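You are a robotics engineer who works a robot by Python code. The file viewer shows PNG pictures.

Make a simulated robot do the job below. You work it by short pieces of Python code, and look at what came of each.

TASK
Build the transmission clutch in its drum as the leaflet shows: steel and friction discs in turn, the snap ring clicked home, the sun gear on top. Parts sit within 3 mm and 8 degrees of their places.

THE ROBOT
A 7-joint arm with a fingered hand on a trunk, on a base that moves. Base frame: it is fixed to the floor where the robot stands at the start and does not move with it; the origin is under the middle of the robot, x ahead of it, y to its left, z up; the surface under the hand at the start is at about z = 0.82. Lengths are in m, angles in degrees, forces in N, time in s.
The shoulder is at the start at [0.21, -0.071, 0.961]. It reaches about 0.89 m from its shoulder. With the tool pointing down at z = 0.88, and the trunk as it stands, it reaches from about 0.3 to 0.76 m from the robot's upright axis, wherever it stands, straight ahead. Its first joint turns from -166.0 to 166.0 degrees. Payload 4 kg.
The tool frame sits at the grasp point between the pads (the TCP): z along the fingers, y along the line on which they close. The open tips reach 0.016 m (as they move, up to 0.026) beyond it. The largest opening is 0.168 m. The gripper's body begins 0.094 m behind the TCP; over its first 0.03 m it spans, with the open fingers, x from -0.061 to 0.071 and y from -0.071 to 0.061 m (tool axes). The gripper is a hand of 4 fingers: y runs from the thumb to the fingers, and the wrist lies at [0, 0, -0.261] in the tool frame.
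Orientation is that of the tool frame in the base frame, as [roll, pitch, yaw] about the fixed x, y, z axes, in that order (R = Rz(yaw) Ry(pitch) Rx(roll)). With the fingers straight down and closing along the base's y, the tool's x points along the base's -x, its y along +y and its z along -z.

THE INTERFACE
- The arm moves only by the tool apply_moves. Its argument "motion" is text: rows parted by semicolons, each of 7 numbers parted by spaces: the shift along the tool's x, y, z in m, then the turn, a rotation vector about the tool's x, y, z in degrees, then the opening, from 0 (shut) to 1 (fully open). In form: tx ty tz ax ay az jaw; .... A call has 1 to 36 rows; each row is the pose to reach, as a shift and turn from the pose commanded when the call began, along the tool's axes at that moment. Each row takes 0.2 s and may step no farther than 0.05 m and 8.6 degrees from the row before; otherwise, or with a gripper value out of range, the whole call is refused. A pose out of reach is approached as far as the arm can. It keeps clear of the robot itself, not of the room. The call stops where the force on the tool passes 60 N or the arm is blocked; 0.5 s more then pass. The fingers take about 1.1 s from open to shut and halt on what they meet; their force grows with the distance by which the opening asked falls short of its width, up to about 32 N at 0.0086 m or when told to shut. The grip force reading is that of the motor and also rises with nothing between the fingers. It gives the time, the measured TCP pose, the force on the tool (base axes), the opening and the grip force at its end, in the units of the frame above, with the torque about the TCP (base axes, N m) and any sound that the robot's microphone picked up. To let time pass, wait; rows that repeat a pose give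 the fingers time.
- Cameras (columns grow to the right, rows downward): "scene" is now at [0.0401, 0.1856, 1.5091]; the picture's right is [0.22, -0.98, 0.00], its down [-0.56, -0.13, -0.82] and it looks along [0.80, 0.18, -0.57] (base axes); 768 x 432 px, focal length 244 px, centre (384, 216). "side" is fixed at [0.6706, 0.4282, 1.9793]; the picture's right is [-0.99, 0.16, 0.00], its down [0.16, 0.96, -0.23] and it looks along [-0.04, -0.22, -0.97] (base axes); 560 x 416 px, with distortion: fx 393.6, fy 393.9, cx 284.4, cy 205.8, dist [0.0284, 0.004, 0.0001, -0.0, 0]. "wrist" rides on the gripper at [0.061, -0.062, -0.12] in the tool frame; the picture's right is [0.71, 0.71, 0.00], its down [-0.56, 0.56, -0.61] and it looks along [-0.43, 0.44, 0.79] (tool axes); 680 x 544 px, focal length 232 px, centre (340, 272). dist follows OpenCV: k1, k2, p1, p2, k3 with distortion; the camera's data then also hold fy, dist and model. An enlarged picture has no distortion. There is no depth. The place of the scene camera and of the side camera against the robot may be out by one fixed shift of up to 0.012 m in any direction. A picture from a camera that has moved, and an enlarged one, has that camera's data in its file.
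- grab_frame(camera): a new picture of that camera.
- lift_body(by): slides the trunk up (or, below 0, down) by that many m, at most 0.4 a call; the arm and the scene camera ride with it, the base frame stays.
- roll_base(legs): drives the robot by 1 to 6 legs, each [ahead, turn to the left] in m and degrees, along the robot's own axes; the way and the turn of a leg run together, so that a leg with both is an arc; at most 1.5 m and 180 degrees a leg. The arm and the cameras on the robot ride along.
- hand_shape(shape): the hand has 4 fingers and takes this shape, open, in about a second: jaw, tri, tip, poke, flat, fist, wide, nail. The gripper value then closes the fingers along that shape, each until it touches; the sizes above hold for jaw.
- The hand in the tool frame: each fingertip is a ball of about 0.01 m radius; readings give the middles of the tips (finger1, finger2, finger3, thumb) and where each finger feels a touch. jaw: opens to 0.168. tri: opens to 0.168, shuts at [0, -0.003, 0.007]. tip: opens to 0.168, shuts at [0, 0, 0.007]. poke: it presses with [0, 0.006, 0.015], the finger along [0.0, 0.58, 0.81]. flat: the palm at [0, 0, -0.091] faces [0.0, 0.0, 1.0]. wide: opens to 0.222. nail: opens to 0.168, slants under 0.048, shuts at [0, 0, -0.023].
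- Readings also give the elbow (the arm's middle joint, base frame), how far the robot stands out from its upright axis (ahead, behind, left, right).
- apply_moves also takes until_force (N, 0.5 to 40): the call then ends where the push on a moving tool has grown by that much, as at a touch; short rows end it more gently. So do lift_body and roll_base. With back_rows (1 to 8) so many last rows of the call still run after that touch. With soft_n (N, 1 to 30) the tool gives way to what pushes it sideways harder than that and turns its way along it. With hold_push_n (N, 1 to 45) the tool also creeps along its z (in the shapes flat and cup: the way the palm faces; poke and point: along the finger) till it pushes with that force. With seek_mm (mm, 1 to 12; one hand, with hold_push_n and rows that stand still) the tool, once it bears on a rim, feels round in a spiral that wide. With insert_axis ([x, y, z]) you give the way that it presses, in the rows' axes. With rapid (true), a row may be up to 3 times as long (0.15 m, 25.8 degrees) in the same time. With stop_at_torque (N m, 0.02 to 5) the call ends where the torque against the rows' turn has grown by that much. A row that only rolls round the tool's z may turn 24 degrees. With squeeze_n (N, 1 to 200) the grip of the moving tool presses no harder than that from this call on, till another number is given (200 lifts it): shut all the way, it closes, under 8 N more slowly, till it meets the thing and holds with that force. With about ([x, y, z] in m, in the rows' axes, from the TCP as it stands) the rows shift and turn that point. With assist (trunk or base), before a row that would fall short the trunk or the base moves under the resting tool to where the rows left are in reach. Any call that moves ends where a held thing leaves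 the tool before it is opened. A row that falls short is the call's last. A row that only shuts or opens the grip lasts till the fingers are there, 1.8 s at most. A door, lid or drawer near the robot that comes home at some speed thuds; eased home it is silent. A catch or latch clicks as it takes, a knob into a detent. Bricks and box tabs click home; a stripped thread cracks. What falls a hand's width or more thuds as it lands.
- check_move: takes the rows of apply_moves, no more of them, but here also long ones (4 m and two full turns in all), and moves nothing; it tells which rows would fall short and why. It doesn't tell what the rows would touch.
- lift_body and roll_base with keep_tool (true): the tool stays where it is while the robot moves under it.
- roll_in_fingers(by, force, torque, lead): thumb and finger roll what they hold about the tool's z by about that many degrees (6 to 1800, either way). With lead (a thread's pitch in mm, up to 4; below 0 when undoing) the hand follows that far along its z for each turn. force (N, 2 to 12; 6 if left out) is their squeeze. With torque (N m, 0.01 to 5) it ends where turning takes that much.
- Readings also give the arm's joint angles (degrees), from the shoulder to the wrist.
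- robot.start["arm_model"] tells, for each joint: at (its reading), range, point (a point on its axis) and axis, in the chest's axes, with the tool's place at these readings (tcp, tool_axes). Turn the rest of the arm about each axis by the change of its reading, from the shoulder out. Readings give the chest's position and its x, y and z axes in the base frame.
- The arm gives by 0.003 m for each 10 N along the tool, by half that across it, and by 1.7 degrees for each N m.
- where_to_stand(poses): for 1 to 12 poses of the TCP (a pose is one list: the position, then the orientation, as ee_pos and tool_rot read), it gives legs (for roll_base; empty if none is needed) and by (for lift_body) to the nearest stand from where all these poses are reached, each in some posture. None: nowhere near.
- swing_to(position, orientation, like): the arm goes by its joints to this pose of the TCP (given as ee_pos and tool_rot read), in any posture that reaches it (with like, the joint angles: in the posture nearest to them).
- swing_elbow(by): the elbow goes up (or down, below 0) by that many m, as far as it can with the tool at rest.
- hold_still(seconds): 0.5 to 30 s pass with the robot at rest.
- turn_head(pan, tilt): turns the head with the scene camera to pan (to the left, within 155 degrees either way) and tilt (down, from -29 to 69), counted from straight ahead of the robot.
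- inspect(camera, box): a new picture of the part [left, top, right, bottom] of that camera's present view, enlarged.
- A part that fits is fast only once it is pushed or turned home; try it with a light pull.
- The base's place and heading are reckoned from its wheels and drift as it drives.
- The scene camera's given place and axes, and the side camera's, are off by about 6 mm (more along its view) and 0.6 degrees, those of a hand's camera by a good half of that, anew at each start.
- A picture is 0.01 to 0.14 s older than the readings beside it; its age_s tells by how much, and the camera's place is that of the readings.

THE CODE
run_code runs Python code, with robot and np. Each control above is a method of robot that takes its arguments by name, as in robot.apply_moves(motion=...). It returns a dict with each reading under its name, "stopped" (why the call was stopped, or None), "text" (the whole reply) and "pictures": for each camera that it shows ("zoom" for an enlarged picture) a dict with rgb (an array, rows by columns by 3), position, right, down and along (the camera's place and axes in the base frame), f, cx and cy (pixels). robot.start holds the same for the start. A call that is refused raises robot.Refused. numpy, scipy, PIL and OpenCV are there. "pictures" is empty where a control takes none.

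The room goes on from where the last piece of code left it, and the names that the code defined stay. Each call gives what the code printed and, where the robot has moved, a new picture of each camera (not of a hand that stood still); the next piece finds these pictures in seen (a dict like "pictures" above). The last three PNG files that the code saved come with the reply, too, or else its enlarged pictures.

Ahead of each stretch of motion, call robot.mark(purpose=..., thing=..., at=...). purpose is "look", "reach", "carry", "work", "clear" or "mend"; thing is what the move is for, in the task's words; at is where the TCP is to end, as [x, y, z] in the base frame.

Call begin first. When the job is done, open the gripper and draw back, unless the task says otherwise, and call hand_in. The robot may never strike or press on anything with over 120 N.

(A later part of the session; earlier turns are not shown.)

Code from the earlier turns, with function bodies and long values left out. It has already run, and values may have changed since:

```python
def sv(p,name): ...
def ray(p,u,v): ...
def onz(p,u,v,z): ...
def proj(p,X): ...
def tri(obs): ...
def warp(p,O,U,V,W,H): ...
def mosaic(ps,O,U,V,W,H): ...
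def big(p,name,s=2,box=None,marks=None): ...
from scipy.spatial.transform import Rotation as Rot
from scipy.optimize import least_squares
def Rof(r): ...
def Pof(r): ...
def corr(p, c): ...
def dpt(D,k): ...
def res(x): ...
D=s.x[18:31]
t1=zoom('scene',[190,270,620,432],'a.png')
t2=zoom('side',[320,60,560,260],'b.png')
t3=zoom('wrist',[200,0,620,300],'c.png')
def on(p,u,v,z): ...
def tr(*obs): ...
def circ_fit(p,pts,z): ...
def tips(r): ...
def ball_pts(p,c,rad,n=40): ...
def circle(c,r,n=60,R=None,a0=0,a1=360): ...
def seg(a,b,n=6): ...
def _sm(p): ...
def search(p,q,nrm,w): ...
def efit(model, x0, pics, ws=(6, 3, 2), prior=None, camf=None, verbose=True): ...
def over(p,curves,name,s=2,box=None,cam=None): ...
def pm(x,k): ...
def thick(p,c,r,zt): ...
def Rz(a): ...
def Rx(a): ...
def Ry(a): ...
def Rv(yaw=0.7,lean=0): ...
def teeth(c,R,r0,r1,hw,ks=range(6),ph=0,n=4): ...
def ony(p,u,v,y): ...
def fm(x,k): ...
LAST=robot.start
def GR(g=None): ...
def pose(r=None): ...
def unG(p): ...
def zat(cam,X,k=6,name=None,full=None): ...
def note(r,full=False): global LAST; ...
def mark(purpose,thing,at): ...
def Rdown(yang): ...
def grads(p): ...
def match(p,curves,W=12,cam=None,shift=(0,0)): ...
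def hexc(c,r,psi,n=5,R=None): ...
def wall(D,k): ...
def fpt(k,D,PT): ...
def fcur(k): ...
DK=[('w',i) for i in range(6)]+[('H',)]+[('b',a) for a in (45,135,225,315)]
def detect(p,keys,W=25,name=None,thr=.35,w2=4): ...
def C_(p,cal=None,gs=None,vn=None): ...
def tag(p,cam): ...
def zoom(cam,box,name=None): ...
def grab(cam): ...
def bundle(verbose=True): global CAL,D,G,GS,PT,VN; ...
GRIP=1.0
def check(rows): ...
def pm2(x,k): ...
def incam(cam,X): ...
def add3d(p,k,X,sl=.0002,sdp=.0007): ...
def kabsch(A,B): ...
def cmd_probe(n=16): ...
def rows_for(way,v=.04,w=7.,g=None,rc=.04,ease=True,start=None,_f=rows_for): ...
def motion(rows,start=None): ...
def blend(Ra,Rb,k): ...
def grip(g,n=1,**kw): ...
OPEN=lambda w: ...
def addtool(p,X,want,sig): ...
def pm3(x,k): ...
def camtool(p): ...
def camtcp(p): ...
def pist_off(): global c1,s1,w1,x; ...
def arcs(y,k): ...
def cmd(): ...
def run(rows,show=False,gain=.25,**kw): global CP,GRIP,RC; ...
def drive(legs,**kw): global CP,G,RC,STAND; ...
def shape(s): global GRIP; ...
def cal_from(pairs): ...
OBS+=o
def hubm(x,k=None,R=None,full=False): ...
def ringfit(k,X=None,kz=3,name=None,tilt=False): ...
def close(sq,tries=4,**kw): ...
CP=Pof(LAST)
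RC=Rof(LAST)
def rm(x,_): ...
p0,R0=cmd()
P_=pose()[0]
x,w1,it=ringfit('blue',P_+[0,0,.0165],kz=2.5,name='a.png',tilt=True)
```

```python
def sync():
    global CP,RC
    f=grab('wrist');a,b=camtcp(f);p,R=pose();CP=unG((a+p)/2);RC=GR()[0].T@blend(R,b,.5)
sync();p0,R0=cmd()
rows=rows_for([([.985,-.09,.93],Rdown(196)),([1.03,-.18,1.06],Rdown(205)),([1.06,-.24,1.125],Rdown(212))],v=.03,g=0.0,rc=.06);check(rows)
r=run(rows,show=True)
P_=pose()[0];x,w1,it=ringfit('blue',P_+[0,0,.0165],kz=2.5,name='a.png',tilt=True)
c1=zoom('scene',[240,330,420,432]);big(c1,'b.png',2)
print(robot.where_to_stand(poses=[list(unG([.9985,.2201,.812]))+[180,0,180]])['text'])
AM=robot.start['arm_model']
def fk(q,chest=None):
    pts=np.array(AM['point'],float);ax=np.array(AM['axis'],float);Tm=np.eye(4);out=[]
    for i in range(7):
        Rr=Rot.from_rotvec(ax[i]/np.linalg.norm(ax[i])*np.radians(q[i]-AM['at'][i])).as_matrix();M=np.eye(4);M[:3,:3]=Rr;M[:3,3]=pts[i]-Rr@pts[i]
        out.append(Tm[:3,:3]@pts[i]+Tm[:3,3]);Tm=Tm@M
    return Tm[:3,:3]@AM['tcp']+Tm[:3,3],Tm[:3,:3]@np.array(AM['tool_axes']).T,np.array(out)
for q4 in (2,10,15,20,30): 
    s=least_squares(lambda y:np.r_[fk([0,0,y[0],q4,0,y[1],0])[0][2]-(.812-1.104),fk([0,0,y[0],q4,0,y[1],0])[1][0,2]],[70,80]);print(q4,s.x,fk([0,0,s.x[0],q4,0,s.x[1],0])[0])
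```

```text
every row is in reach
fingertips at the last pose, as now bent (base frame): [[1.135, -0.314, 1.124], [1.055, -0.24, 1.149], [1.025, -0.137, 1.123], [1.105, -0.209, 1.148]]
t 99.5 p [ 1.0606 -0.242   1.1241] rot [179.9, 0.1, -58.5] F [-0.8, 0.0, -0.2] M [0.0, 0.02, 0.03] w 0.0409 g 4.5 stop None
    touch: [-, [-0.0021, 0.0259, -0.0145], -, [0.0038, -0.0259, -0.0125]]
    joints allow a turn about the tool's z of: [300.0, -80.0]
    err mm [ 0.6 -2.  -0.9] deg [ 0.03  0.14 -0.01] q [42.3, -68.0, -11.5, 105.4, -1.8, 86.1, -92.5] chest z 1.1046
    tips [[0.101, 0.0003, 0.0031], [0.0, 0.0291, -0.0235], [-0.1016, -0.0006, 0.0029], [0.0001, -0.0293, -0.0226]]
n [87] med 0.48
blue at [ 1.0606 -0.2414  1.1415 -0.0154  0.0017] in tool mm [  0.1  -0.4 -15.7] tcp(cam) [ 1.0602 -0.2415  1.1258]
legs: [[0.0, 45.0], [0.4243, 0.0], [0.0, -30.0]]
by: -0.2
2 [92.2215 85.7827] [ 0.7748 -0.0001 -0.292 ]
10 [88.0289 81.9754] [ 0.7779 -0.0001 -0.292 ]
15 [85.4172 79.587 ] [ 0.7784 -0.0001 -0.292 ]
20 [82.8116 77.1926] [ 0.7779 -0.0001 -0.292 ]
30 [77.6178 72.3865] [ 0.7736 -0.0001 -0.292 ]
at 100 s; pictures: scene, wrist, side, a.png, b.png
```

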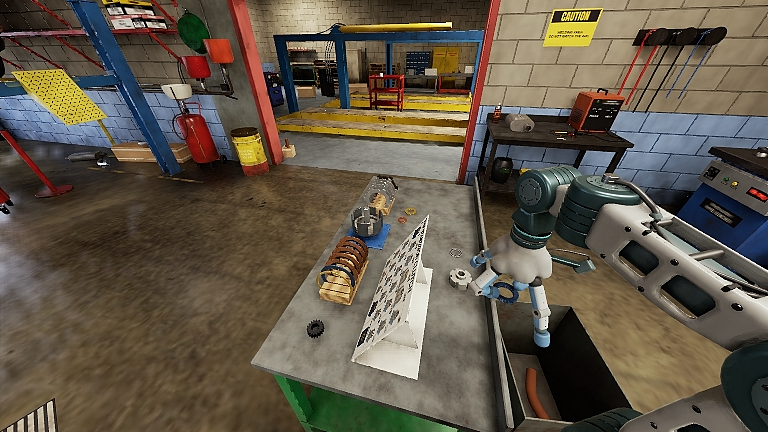

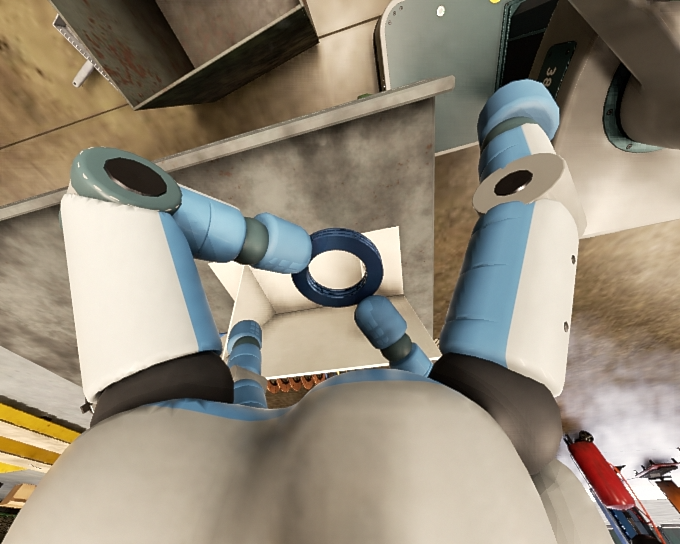

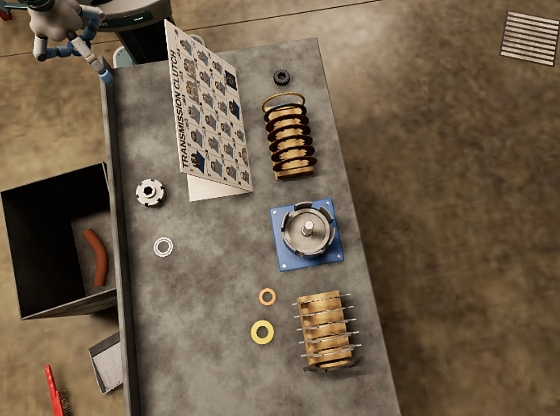

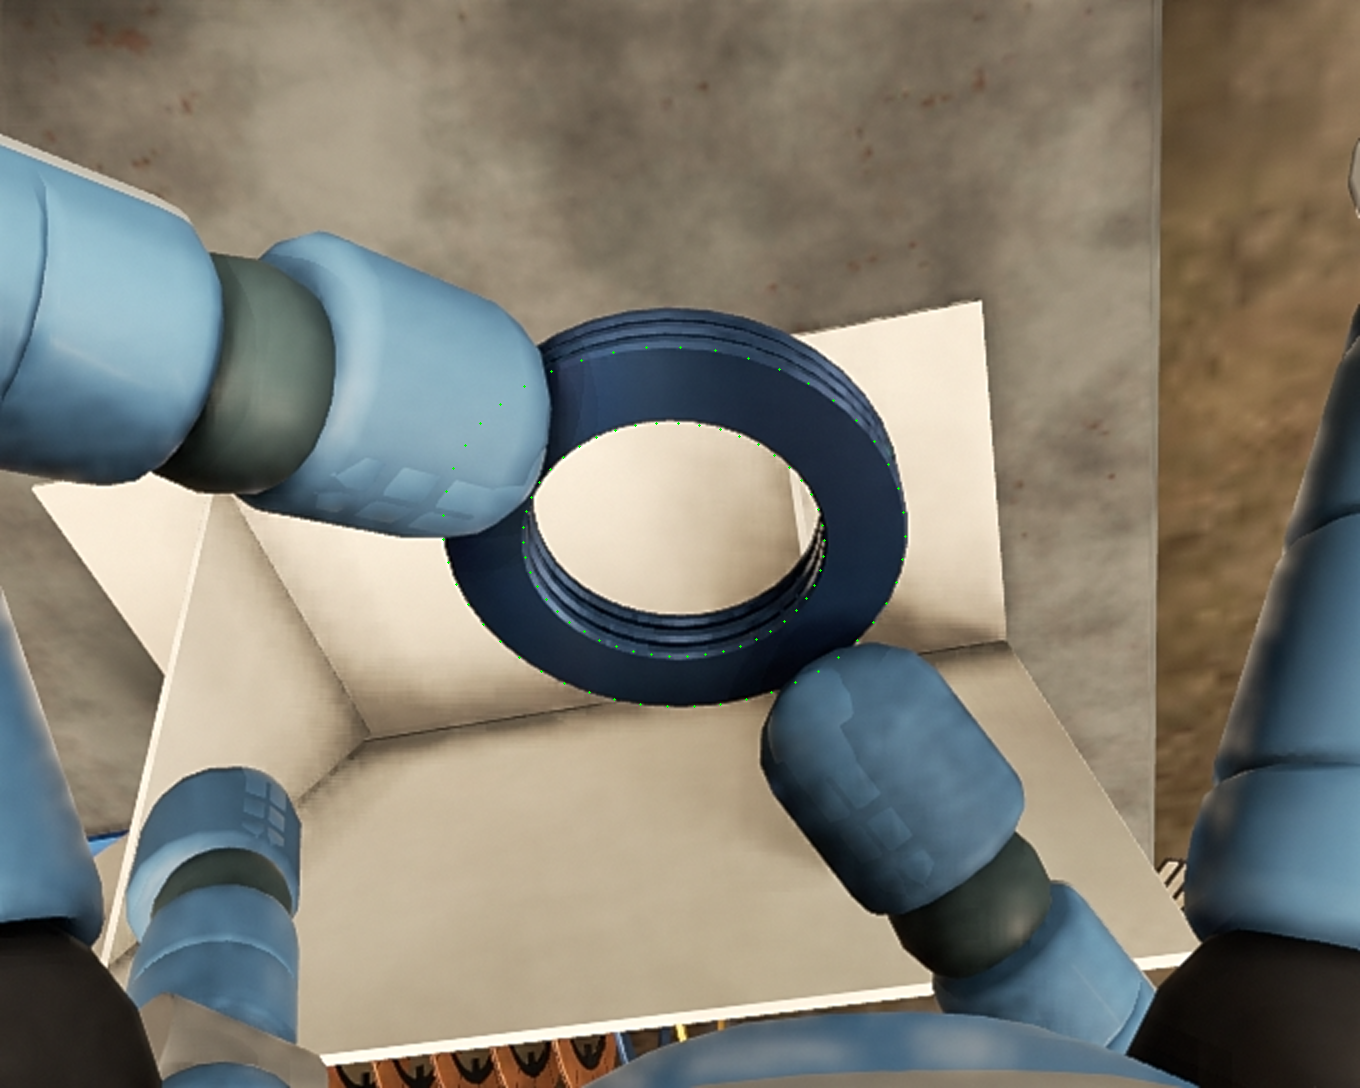

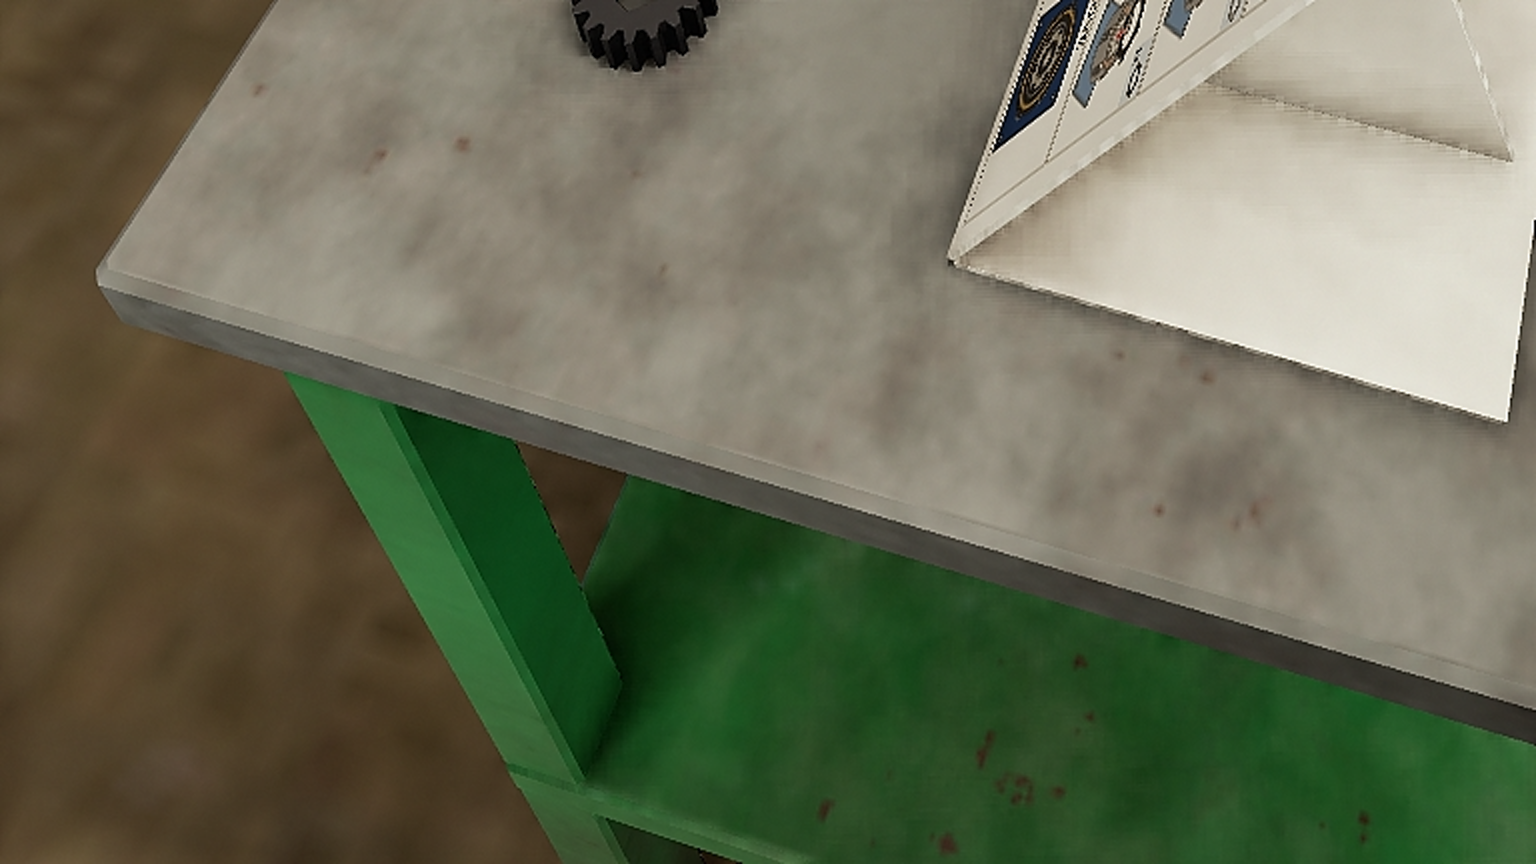

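```python
t1['stand']=0;t2['stand']=0;t3['stand']=0
for z in (.16,.19,.22,.25,.28,.31):
    print(z,on(c1,583/2,590/2,z)[:2],on(c1,627/2,477/2,z)[:2],on(c1,508/2,765/2,z)[:2],'|',on(t1,361,369,z)[:2],on(t1,140,312,z)[:2],on(t3,246,276,z)[:2])
big(t2,'a.png',4,[60,130,260,400]);big(t3,'b.png',3,[150,0,470,330]);big(t1,'c.png',2)
```

```text
0.16 [ 0.4131 -0.2667] [ 0.4099 -0.2084] [ 0.4139 -0.3496] | [0.5039 0.255 ] [0.503  0.9084] [0.5141 0.2788]
0.19 [ 0.4234 -0.2745] [ 0.4203 -0.2174] [ 0.4242 -0.3557] | [0.4936 0.2534] [0.4927 0.8923] [0.5096 0.2723]
0.22 [ 0.4338 -0.2822] [ 0.4308 -0.2264] [ 0.4346 -0.3617] | [0.4833 0.2518] [0.4824 0.8762] [0.5051 0.2658]
0.25 [ 0.4441 -0.29  ] [ 0.4412 -0.2354] [ 0.4449 -0.3677] | [0.473  0.2502] [0.4722 0.86  ] [0.5006 0.2593]
0.28 [ 0.4545 -0.2978] [ 0.4516 -0.2445] [ 0.4552 -0.3737] | [0.4627 0.2486] [0.4619 0.8439] [0.4961 0.2527]
0.31 [ 0.4648 -0.3056] [ 0.462  -0.2535] [ 0.4655 -0.3798] | [0.4523 0.247 ] [0.4516 0.8278] [0.4917 0.2462]
at 100 s; pictures: a.png, b.png, c.png
```

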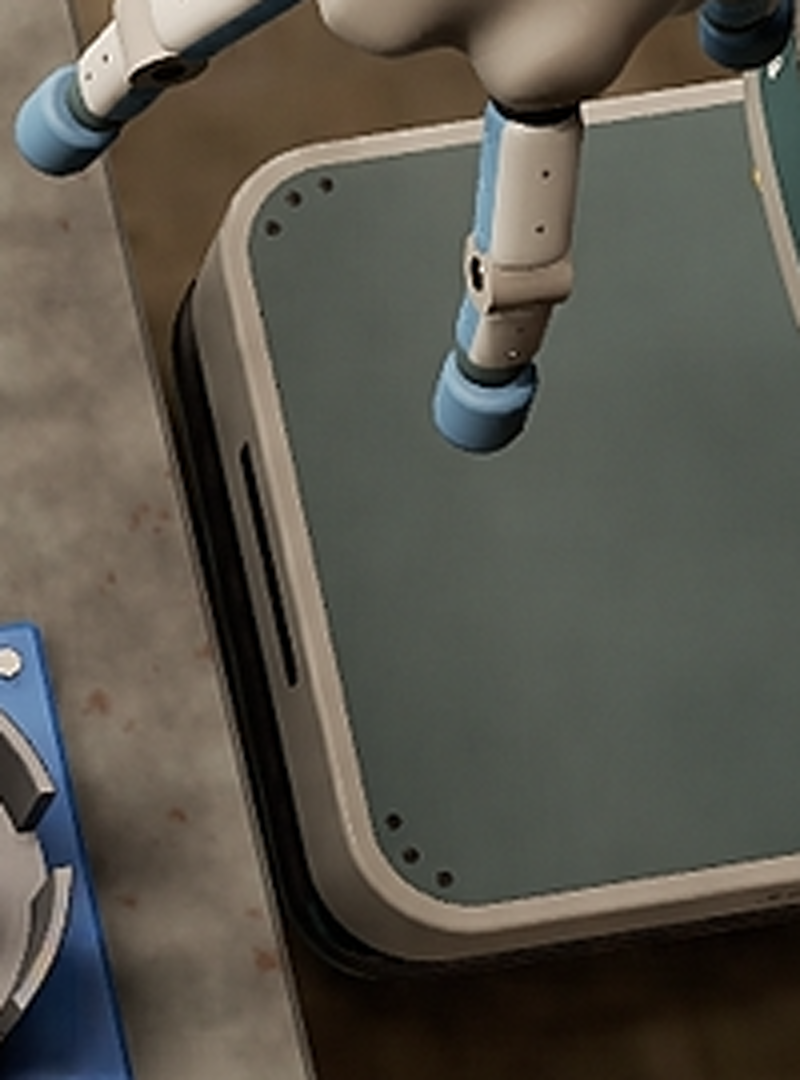

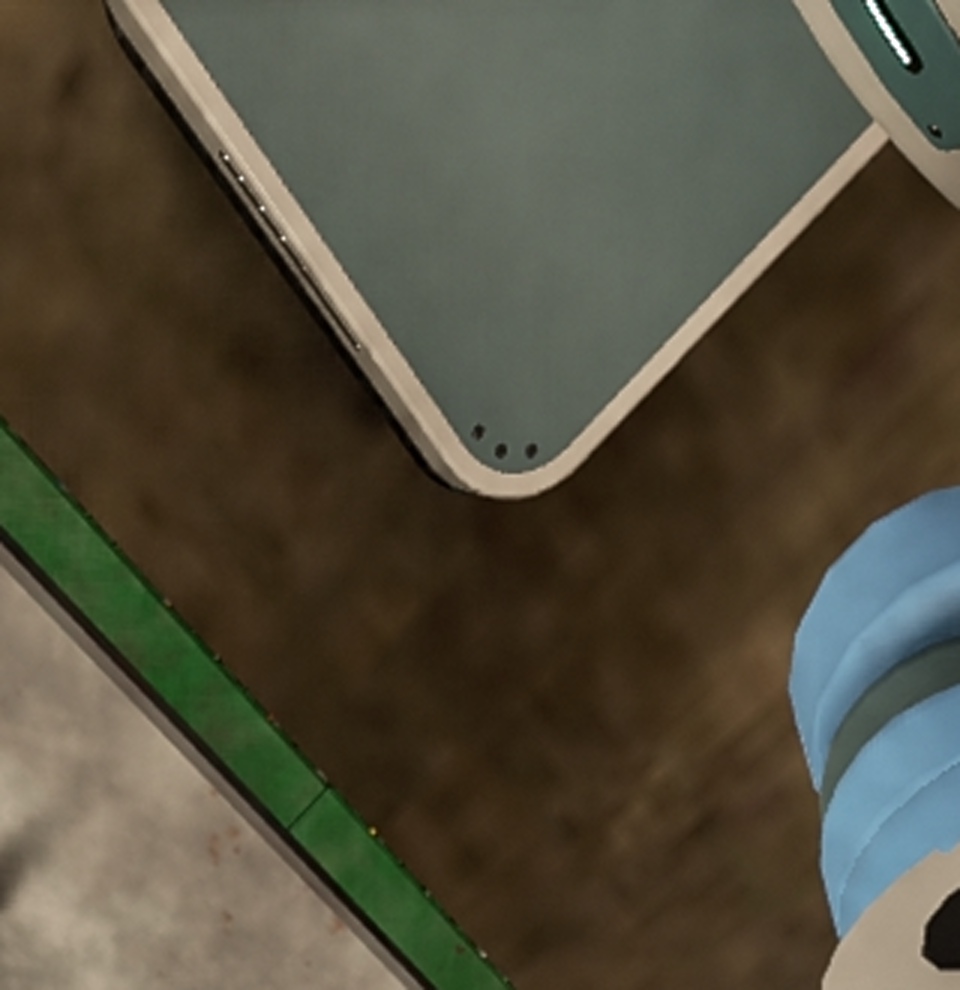

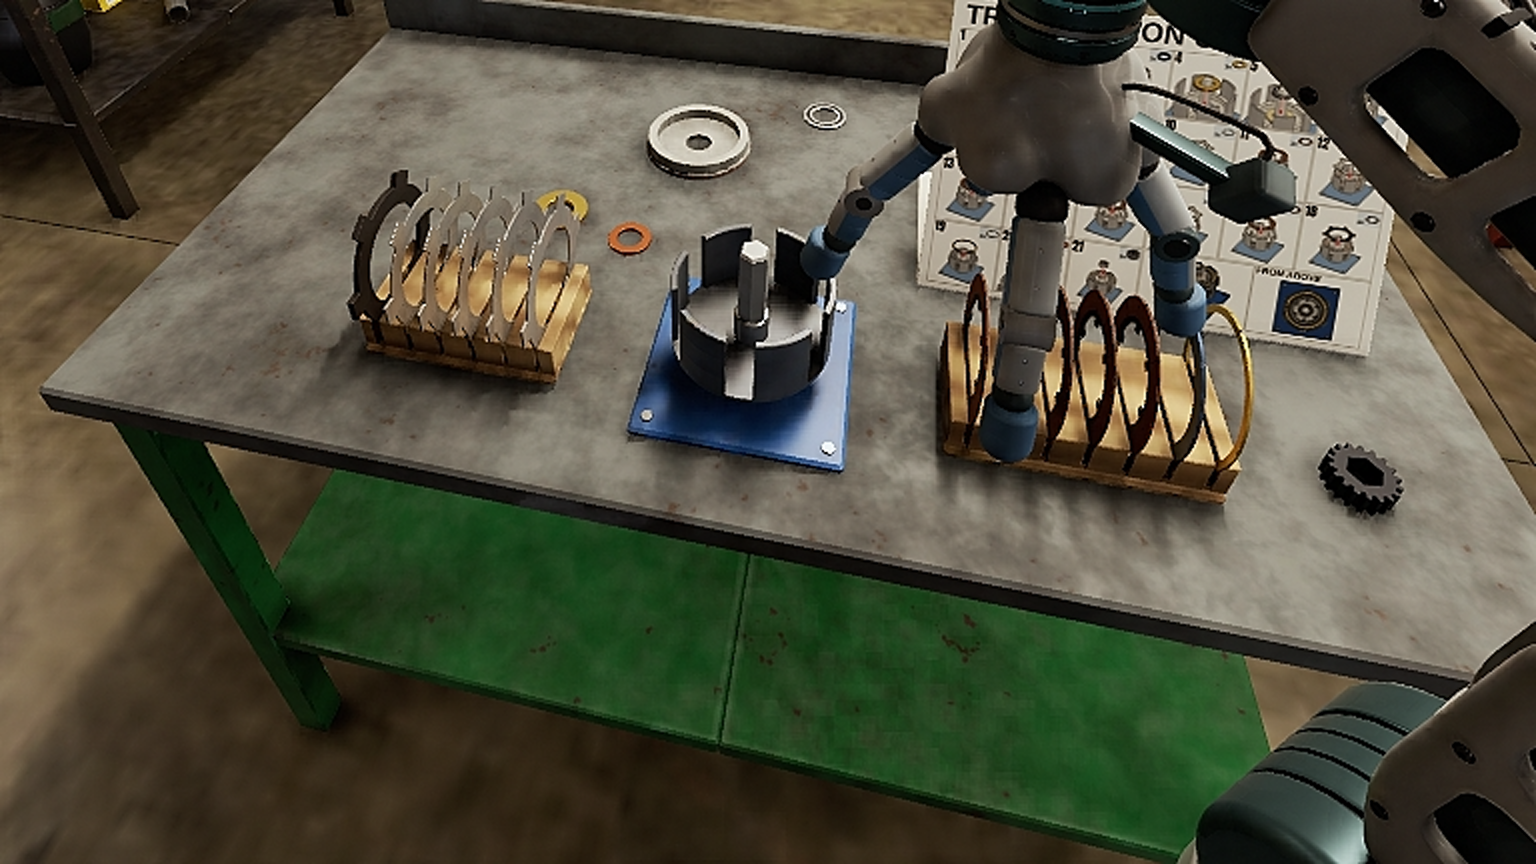

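```python
print('shelf',tr((t1,360,372.5),(t3,259.3,262.3)))
for a,b in (((392,822),(478,432)),((411,855),(501,450)),((445,879),(531,450))):
    print('screw',tr((t2,a[0]/4+60,a[1]/4+130),(t3,b[0]/3+150,b[1]/3)))
print('base front top',on(t2,290/4+60,560/4+130,.2),'bumper',on(t2,200/4+60,560/4+130,.05),on(t3,270/3+150,250/3,.07))
for u,v in ((247,140),(252,175),(262,210),(280,248),(298,275)): print('chest',on(t2,u,v,.80),on(t2,u,v,.82))
o,d=ray(C_(t1),360,372.5);o2,d2=ray(C_(t1),360,380);X=o+d*(.29-o[2])/d[2];print(X,o2+d2*(X[0]-o2[0])/d2[0])
big(t1,'a.png',8,[320,340,420,400]);big(c1,'b.png',5,[230,350,420,432])
```

```text
shelf (array([0.4498, 0.2488, 0.2964]), [array([-0.1, -0.1]), array([-0. , -0.1])])
screw (array([0.2242, 0.1602, 0.251 ]), [array([0.3, 0.1]), array([-0.3,  0.1])])
screw (array([0.2188, 0.1796, 0.2534]), [array([0.2, 0. ]), array([-0.2,  0.1])])
screw (array([0.2034, 0.1951, 0.2518]), [array([0.1, 0. ]), array([-0.1,  0. ])])
base front top [ 0.2361 -0.0044  0.2   ] bumper [ 0.2536 -0.0496  0.05  ] [ 0.2477 -0.0203  0.07  ]
chest [ 0.1646 -0.0354  0.8   ] [ 0.1733 -0.0275  0.82  ]
chest [0.1709 0.0224 0.8   ] [0.1794 0.0293 0.82  ]
chest [0.1695 0.0802 0.8   ] [0.1781 0.0861 0.82  ]
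chest [0.1575 0.1433 0.8   ] [0.1662 0.1481 0.82  ]
chest [0.1414 0.1885 0.8   ] [0.1504 0.1926 0.82  ]
[0.4518 0.249  0.29  ] [0.4518 0.2485 0.2453]
at 100 s; pictures: a.png, b.png
```

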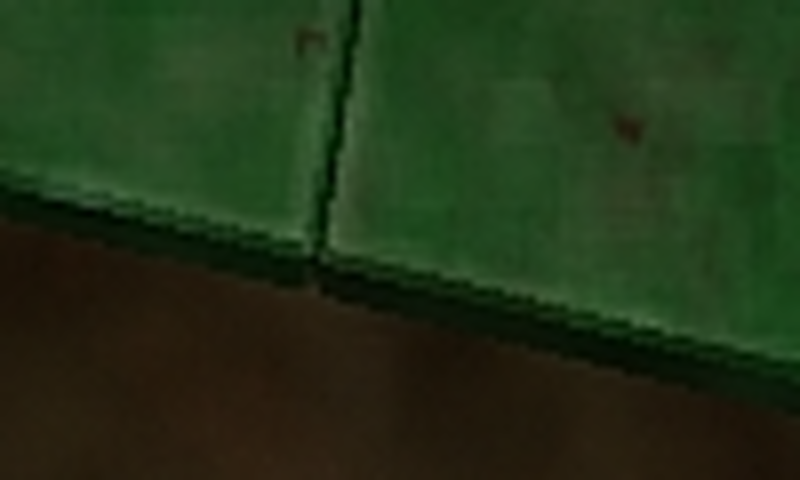

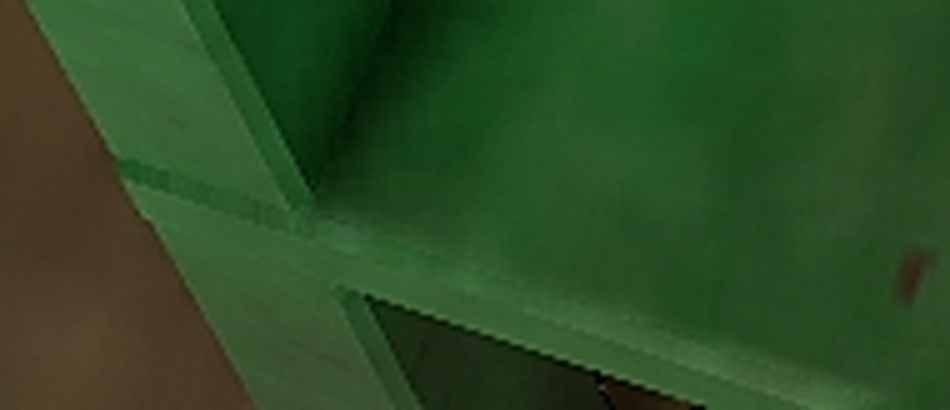

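```python
mark('carry','blue ring',[D[0],D[1],.90])
r=drive([[-0.08,0],[-0.25,87.2],[1.15,0],[0.314,-90],[0.79,0],[0.267,-90]])
print(r['fingertips'])
```

```text
t 120.9 p [0.4041 0.3699 1.1235] rot [179.9, -0.3, -140.4] F [-0.4, 0.3, -1.1] M [-0.02, -0.01, -0.03] w 0.0408 g 5.5 stop None
    touch: [-, [-0.0028, 0.0243, -0.0146], -, [0.003, -0.0267, -0.0132]]
    cut short: leg 2, 4, 6
    base [0.0096, 0.3126, 9.6] q [42.2, -67.8, -11.4, 105.3, -2.3, 86.3, -92.0]
[[0.101, 0.0003, 0.0031], [0.0, 0.0291, -0.0235], [-0.1016, -0.0006, 0.0029], [0.0001, -0.0293, -0.0226]]
at 121 s; pictures: scene, wrist, side
```

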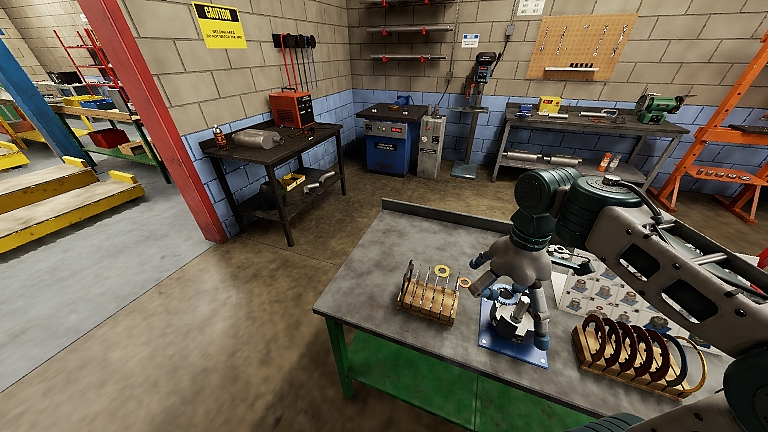

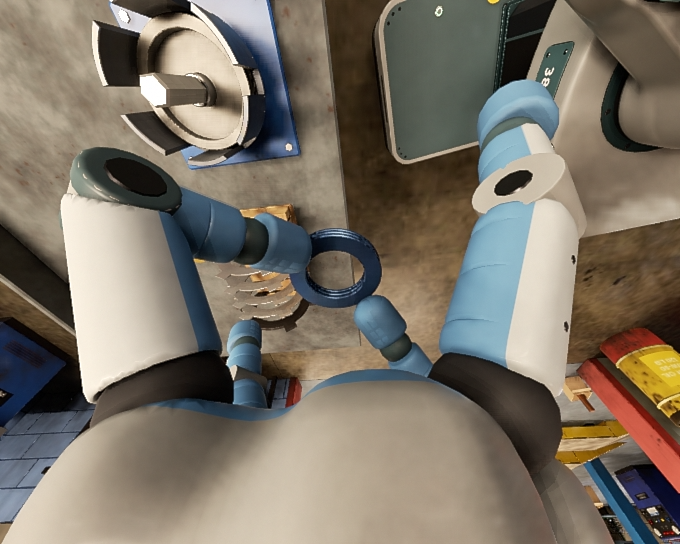

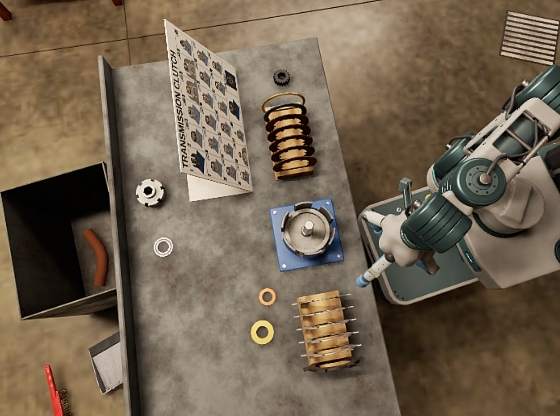

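```python
f=grab('wrist');fs=grab('scene')
G=cal_from([(f,('H',),152,88),(f,('b',135),289,147),(fs,'ye',442,270),(fs,'or',464,283),(fs,('b',135),483,342)])
A_,t_=GR();b=np.array(LAST['robot x, y, heading']);bp=A_@[b[0],b[1],0]+t_;bh=b[2]+G[2];print(bp,bh)
L=(.168-bp[0])/np.cos(np.radians(bh/2));print(L)
r=drive([[float(L),float(-bh)]])
f=grab('wrist');fs=grab('scene')
c1=zat('scene',[.58,.25,.89],4,full=fs);c2=zat('scene',[.74,.45,.83],6,full=fs);w1=zat('wrist',[.58,.25,.9],2.5,full=f)
o=detect(c1,DK,30,'a.png')+detect(c2,['or','ye'],30)+detect(w1,DK,40,'b.png')
```

```text
[-0.0126 -0.0331 -0.8402] [ 0.6  1.  -0.4 -1.1  0.6  0.7  1.3 -0.7  1.4 -0.7]
[0.0016 0.2794 0.    ] 8.759838319011942
0.1668786129798722
t 122.8 p [0.5943 0.2962 1.125 ] rot [179.8, -0.2, -149.6] F [-1.1, 0.7, -0.6] M [-0.02, 0.01, 0.0] w 0.0408 g 4.9 stop None
    touch: [-, [-0.0039, 0.0244, -0.0141], -, [0.0024, -0.0266, -0.0129]]
    base [0.1772, 0.3247, 0.4] q [42.2, -67.8, -11.5, 105.3, -2.2, 86.4, -92.0]
scene shift [-1.4  3.3] [('w', 0), ('w', 1), ('w', 2), ('w', 3), ('w', 4), ('w', 5), ('H',), ('b', 45), ('b', 135), ('b', 225), ('b', 315)]
scene shift [-2.   2.7] ['or', 'ye']
wrist shift [2.9 2.3] [('w', 0), ('w', 1), ('w', 2), ('w', 3), ('w', 4), ('w', 5), ('H',), ('b', 45), ('b', 135), ('b', 225), ('b', 315)]
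at 123 s; pictures: scene, wrist, side, a.png, b.png
```

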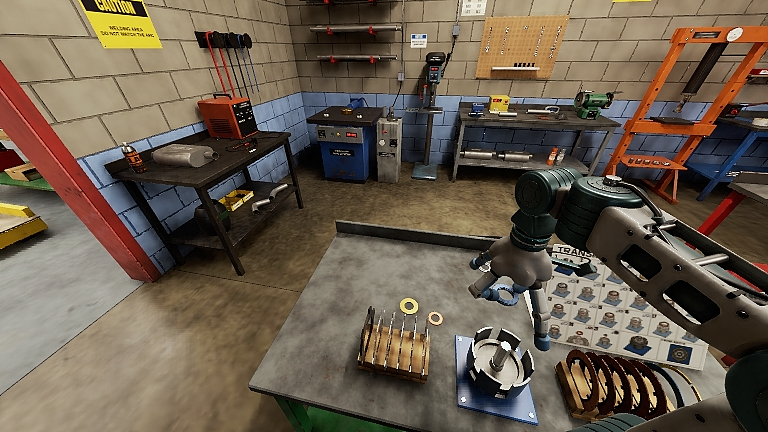

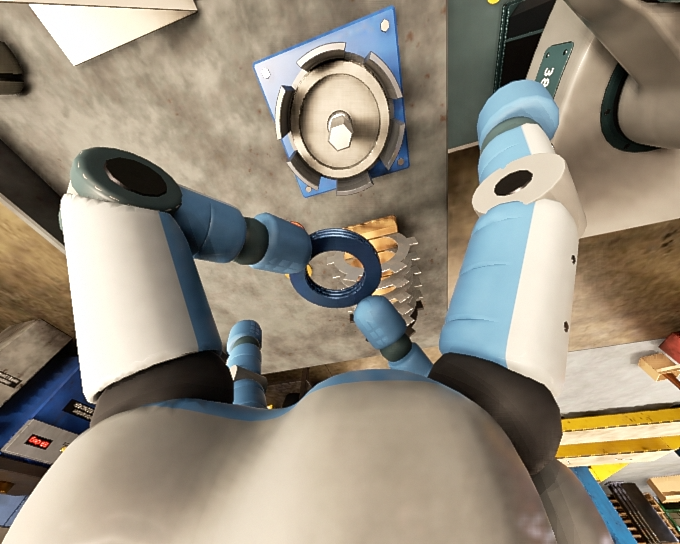

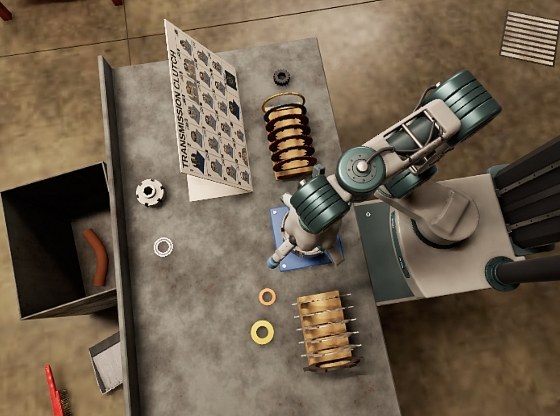

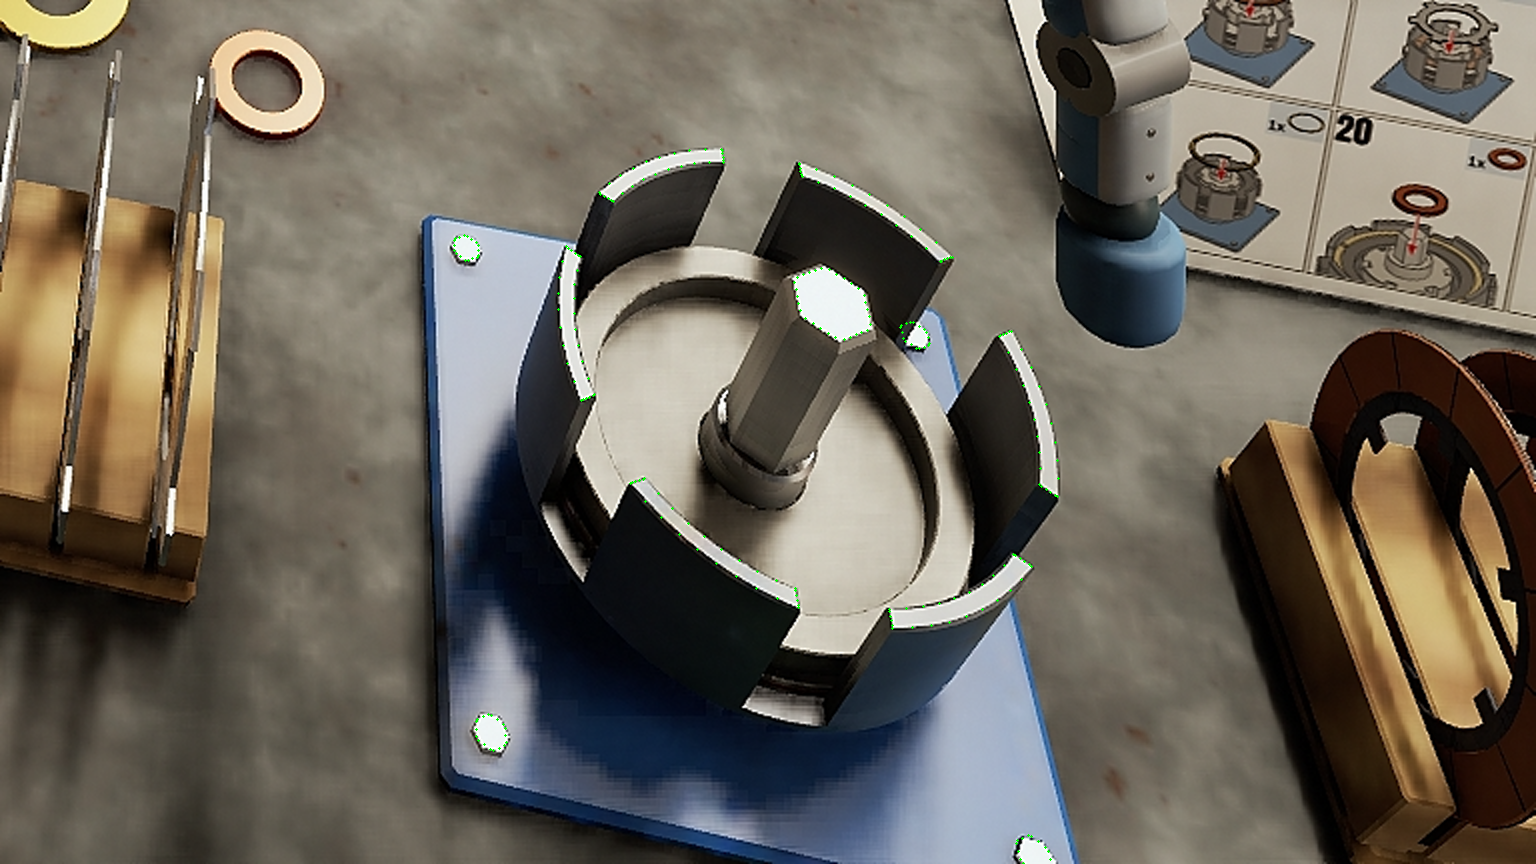

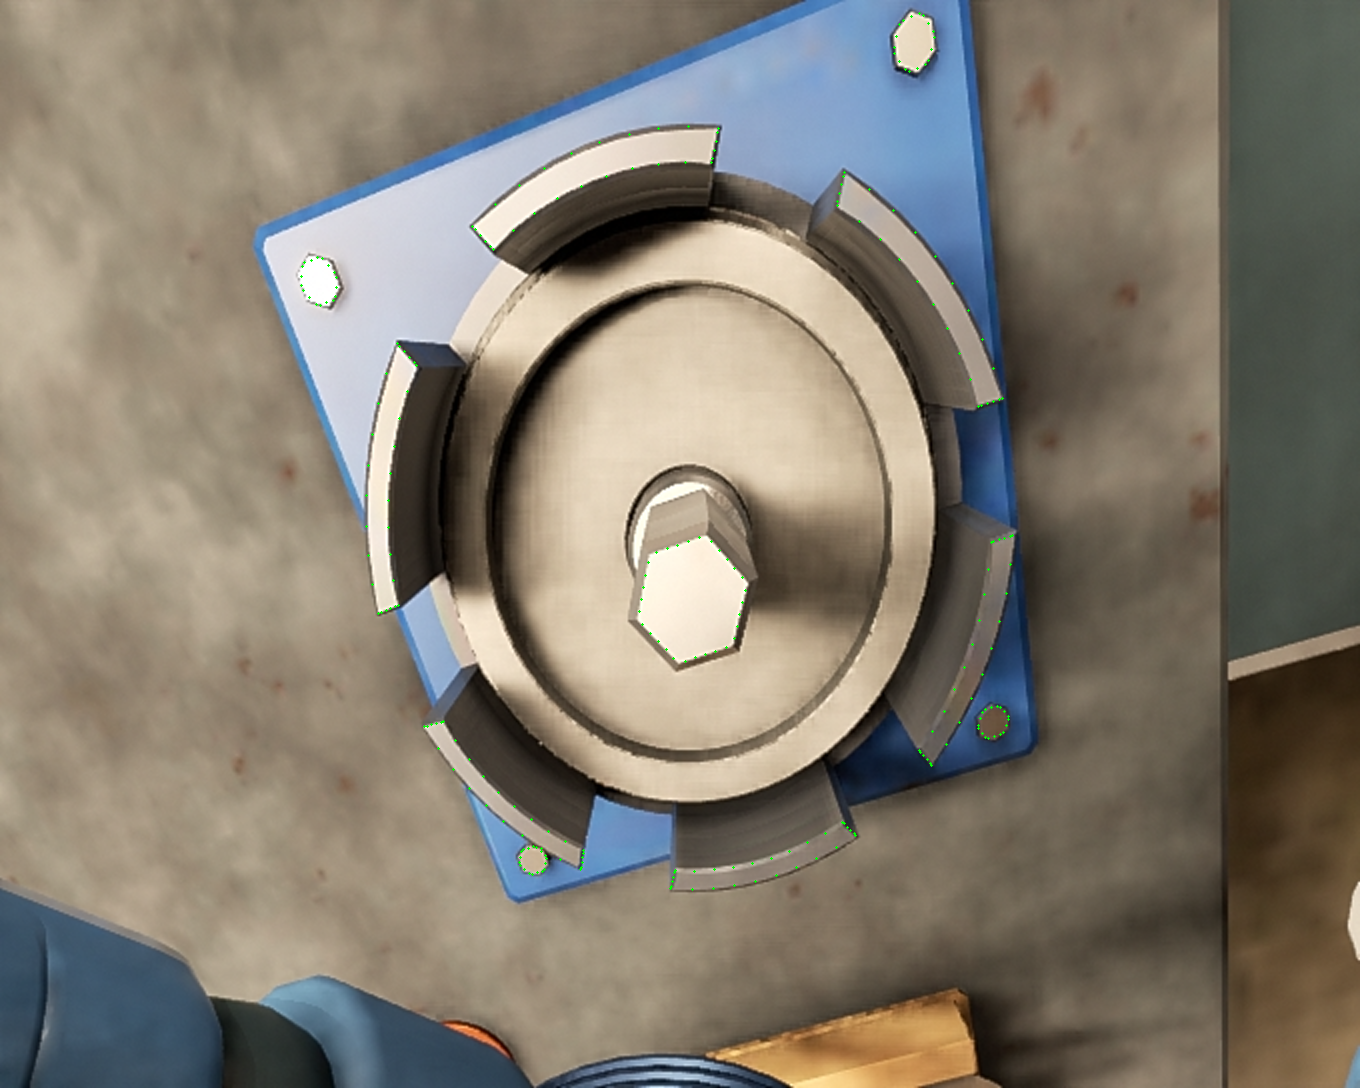

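```python
import inspect as _i
print(type(o), len(o), len(OBS))
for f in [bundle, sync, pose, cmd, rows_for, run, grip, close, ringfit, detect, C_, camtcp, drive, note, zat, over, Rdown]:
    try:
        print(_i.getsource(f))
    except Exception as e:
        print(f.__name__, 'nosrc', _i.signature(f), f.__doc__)
```

```text
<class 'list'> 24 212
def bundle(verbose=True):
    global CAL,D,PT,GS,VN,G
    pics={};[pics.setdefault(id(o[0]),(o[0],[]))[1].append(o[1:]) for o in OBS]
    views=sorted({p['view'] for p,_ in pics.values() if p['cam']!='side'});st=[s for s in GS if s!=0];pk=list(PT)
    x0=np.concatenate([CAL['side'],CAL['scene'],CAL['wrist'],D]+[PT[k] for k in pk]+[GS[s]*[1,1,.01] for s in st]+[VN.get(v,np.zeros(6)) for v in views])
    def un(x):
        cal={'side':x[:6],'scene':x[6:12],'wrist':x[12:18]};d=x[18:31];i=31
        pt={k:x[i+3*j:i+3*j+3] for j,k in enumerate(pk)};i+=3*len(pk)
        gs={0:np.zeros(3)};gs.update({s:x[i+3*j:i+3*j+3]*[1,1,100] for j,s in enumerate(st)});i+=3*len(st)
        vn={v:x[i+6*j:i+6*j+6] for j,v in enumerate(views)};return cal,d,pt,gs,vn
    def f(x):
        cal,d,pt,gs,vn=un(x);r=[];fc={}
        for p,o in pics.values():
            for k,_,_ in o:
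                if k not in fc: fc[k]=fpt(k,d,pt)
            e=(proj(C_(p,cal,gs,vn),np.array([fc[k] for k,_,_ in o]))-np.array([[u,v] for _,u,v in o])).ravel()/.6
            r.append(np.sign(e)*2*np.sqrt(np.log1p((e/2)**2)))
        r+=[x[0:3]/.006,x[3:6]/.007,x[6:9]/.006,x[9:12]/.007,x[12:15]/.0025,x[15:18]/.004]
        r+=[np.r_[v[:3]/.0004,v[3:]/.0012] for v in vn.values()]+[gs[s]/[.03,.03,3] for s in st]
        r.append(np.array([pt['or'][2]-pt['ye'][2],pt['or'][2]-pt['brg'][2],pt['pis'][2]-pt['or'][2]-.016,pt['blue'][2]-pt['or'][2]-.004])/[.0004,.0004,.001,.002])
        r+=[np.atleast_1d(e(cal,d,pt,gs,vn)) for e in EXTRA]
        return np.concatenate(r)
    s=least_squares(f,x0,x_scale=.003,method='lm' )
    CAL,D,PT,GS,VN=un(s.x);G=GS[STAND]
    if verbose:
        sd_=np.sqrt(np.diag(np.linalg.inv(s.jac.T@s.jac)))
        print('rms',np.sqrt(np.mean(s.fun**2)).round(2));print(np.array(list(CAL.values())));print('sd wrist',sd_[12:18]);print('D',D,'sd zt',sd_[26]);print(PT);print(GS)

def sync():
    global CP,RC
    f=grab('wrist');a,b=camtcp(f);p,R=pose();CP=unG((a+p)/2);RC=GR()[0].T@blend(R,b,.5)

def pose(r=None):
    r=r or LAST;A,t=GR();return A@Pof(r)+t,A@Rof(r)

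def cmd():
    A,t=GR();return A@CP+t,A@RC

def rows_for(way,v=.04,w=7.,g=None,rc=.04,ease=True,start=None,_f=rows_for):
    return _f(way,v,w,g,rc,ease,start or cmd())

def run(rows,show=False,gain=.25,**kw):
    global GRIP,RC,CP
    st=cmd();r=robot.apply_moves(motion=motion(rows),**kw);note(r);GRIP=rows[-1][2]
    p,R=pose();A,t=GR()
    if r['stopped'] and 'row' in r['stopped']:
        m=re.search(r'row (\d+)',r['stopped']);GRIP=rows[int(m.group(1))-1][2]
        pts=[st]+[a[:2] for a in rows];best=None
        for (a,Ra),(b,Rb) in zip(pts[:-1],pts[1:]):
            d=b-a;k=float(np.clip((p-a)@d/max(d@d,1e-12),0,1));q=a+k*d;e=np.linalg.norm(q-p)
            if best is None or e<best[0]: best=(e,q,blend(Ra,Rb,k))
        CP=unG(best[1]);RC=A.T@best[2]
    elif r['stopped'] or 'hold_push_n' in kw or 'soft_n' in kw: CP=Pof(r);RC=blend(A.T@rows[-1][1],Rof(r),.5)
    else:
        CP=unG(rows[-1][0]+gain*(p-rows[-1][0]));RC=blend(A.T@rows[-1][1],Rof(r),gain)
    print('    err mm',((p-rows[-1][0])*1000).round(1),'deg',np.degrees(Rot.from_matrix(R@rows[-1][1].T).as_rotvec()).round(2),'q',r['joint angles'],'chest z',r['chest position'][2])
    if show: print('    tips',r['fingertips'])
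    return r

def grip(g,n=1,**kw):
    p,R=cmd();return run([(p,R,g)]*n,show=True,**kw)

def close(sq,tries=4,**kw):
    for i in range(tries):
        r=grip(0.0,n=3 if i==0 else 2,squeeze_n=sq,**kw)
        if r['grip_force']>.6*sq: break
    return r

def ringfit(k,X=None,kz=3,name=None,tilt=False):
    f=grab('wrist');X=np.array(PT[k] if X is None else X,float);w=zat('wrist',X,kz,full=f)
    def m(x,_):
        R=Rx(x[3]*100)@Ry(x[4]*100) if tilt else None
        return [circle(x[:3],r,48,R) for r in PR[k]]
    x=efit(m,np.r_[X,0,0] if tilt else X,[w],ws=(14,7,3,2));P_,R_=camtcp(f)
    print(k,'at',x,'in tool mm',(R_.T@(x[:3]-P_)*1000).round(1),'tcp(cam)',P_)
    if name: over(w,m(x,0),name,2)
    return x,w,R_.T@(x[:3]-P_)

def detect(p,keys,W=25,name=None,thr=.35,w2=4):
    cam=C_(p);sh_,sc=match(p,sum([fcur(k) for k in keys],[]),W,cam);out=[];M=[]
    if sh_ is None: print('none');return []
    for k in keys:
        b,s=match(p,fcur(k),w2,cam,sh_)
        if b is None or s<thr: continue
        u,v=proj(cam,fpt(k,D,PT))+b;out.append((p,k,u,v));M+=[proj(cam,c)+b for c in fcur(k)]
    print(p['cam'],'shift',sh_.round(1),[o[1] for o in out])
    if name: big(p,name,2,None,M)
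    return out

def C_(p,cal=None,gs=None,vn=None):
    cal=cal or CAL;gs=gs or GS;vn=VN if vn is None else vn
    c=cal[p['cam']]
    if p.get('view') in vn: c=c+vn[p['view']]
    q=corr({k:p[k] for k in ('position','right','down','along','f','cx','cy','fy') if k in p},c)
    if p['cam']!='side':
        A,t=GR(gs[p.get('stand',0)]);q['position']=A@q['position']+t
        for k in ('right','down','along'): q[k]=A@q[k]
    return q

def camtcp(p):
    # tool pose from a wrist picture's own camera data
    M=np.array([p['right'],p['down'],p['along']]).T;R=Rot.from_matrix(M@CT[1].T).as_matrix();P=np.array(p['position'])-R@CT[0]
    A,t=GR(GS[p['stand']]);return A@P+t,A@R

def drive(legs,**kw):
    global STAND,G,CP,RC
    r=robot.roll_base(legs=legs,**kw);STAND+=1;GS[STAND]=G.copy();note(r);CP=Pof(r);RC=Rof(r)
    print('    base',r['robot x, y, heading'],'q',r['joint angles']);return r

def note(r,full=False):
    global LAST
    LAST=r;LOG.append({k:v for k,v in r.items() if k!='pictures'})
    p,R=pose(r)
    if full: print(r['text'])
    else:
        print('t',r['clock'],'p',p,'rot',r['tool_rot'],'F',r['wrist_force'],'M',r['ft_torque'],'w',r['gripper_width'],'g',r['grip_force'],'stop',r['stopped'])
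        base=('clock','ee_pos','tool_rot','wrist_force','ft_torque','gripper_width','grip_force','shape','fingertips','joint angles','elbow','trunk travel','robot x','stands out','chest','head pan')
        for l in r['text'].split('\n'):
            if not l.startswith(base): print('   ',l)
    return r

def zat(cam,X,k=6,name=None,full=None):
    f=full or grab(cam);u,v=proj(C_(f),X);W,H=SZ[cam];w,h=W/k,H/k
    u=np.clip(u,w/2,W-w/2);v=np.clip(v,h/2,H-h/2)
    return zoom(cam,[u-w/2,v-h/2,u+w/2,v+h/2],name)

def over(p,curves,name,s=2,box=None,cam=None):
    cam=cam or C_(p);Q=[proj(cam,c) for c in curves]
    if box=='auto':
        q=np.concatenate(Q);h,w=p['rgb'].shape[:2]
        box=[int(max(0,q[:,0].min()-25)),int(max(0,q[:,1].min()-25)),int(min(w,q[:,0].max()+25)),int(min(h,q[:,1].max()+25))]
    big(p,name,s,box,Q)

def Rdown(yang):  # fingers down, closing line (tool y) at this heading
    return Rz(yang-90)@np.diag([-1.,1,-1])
at 123 s; pictures: none, as the robot has not moved
```

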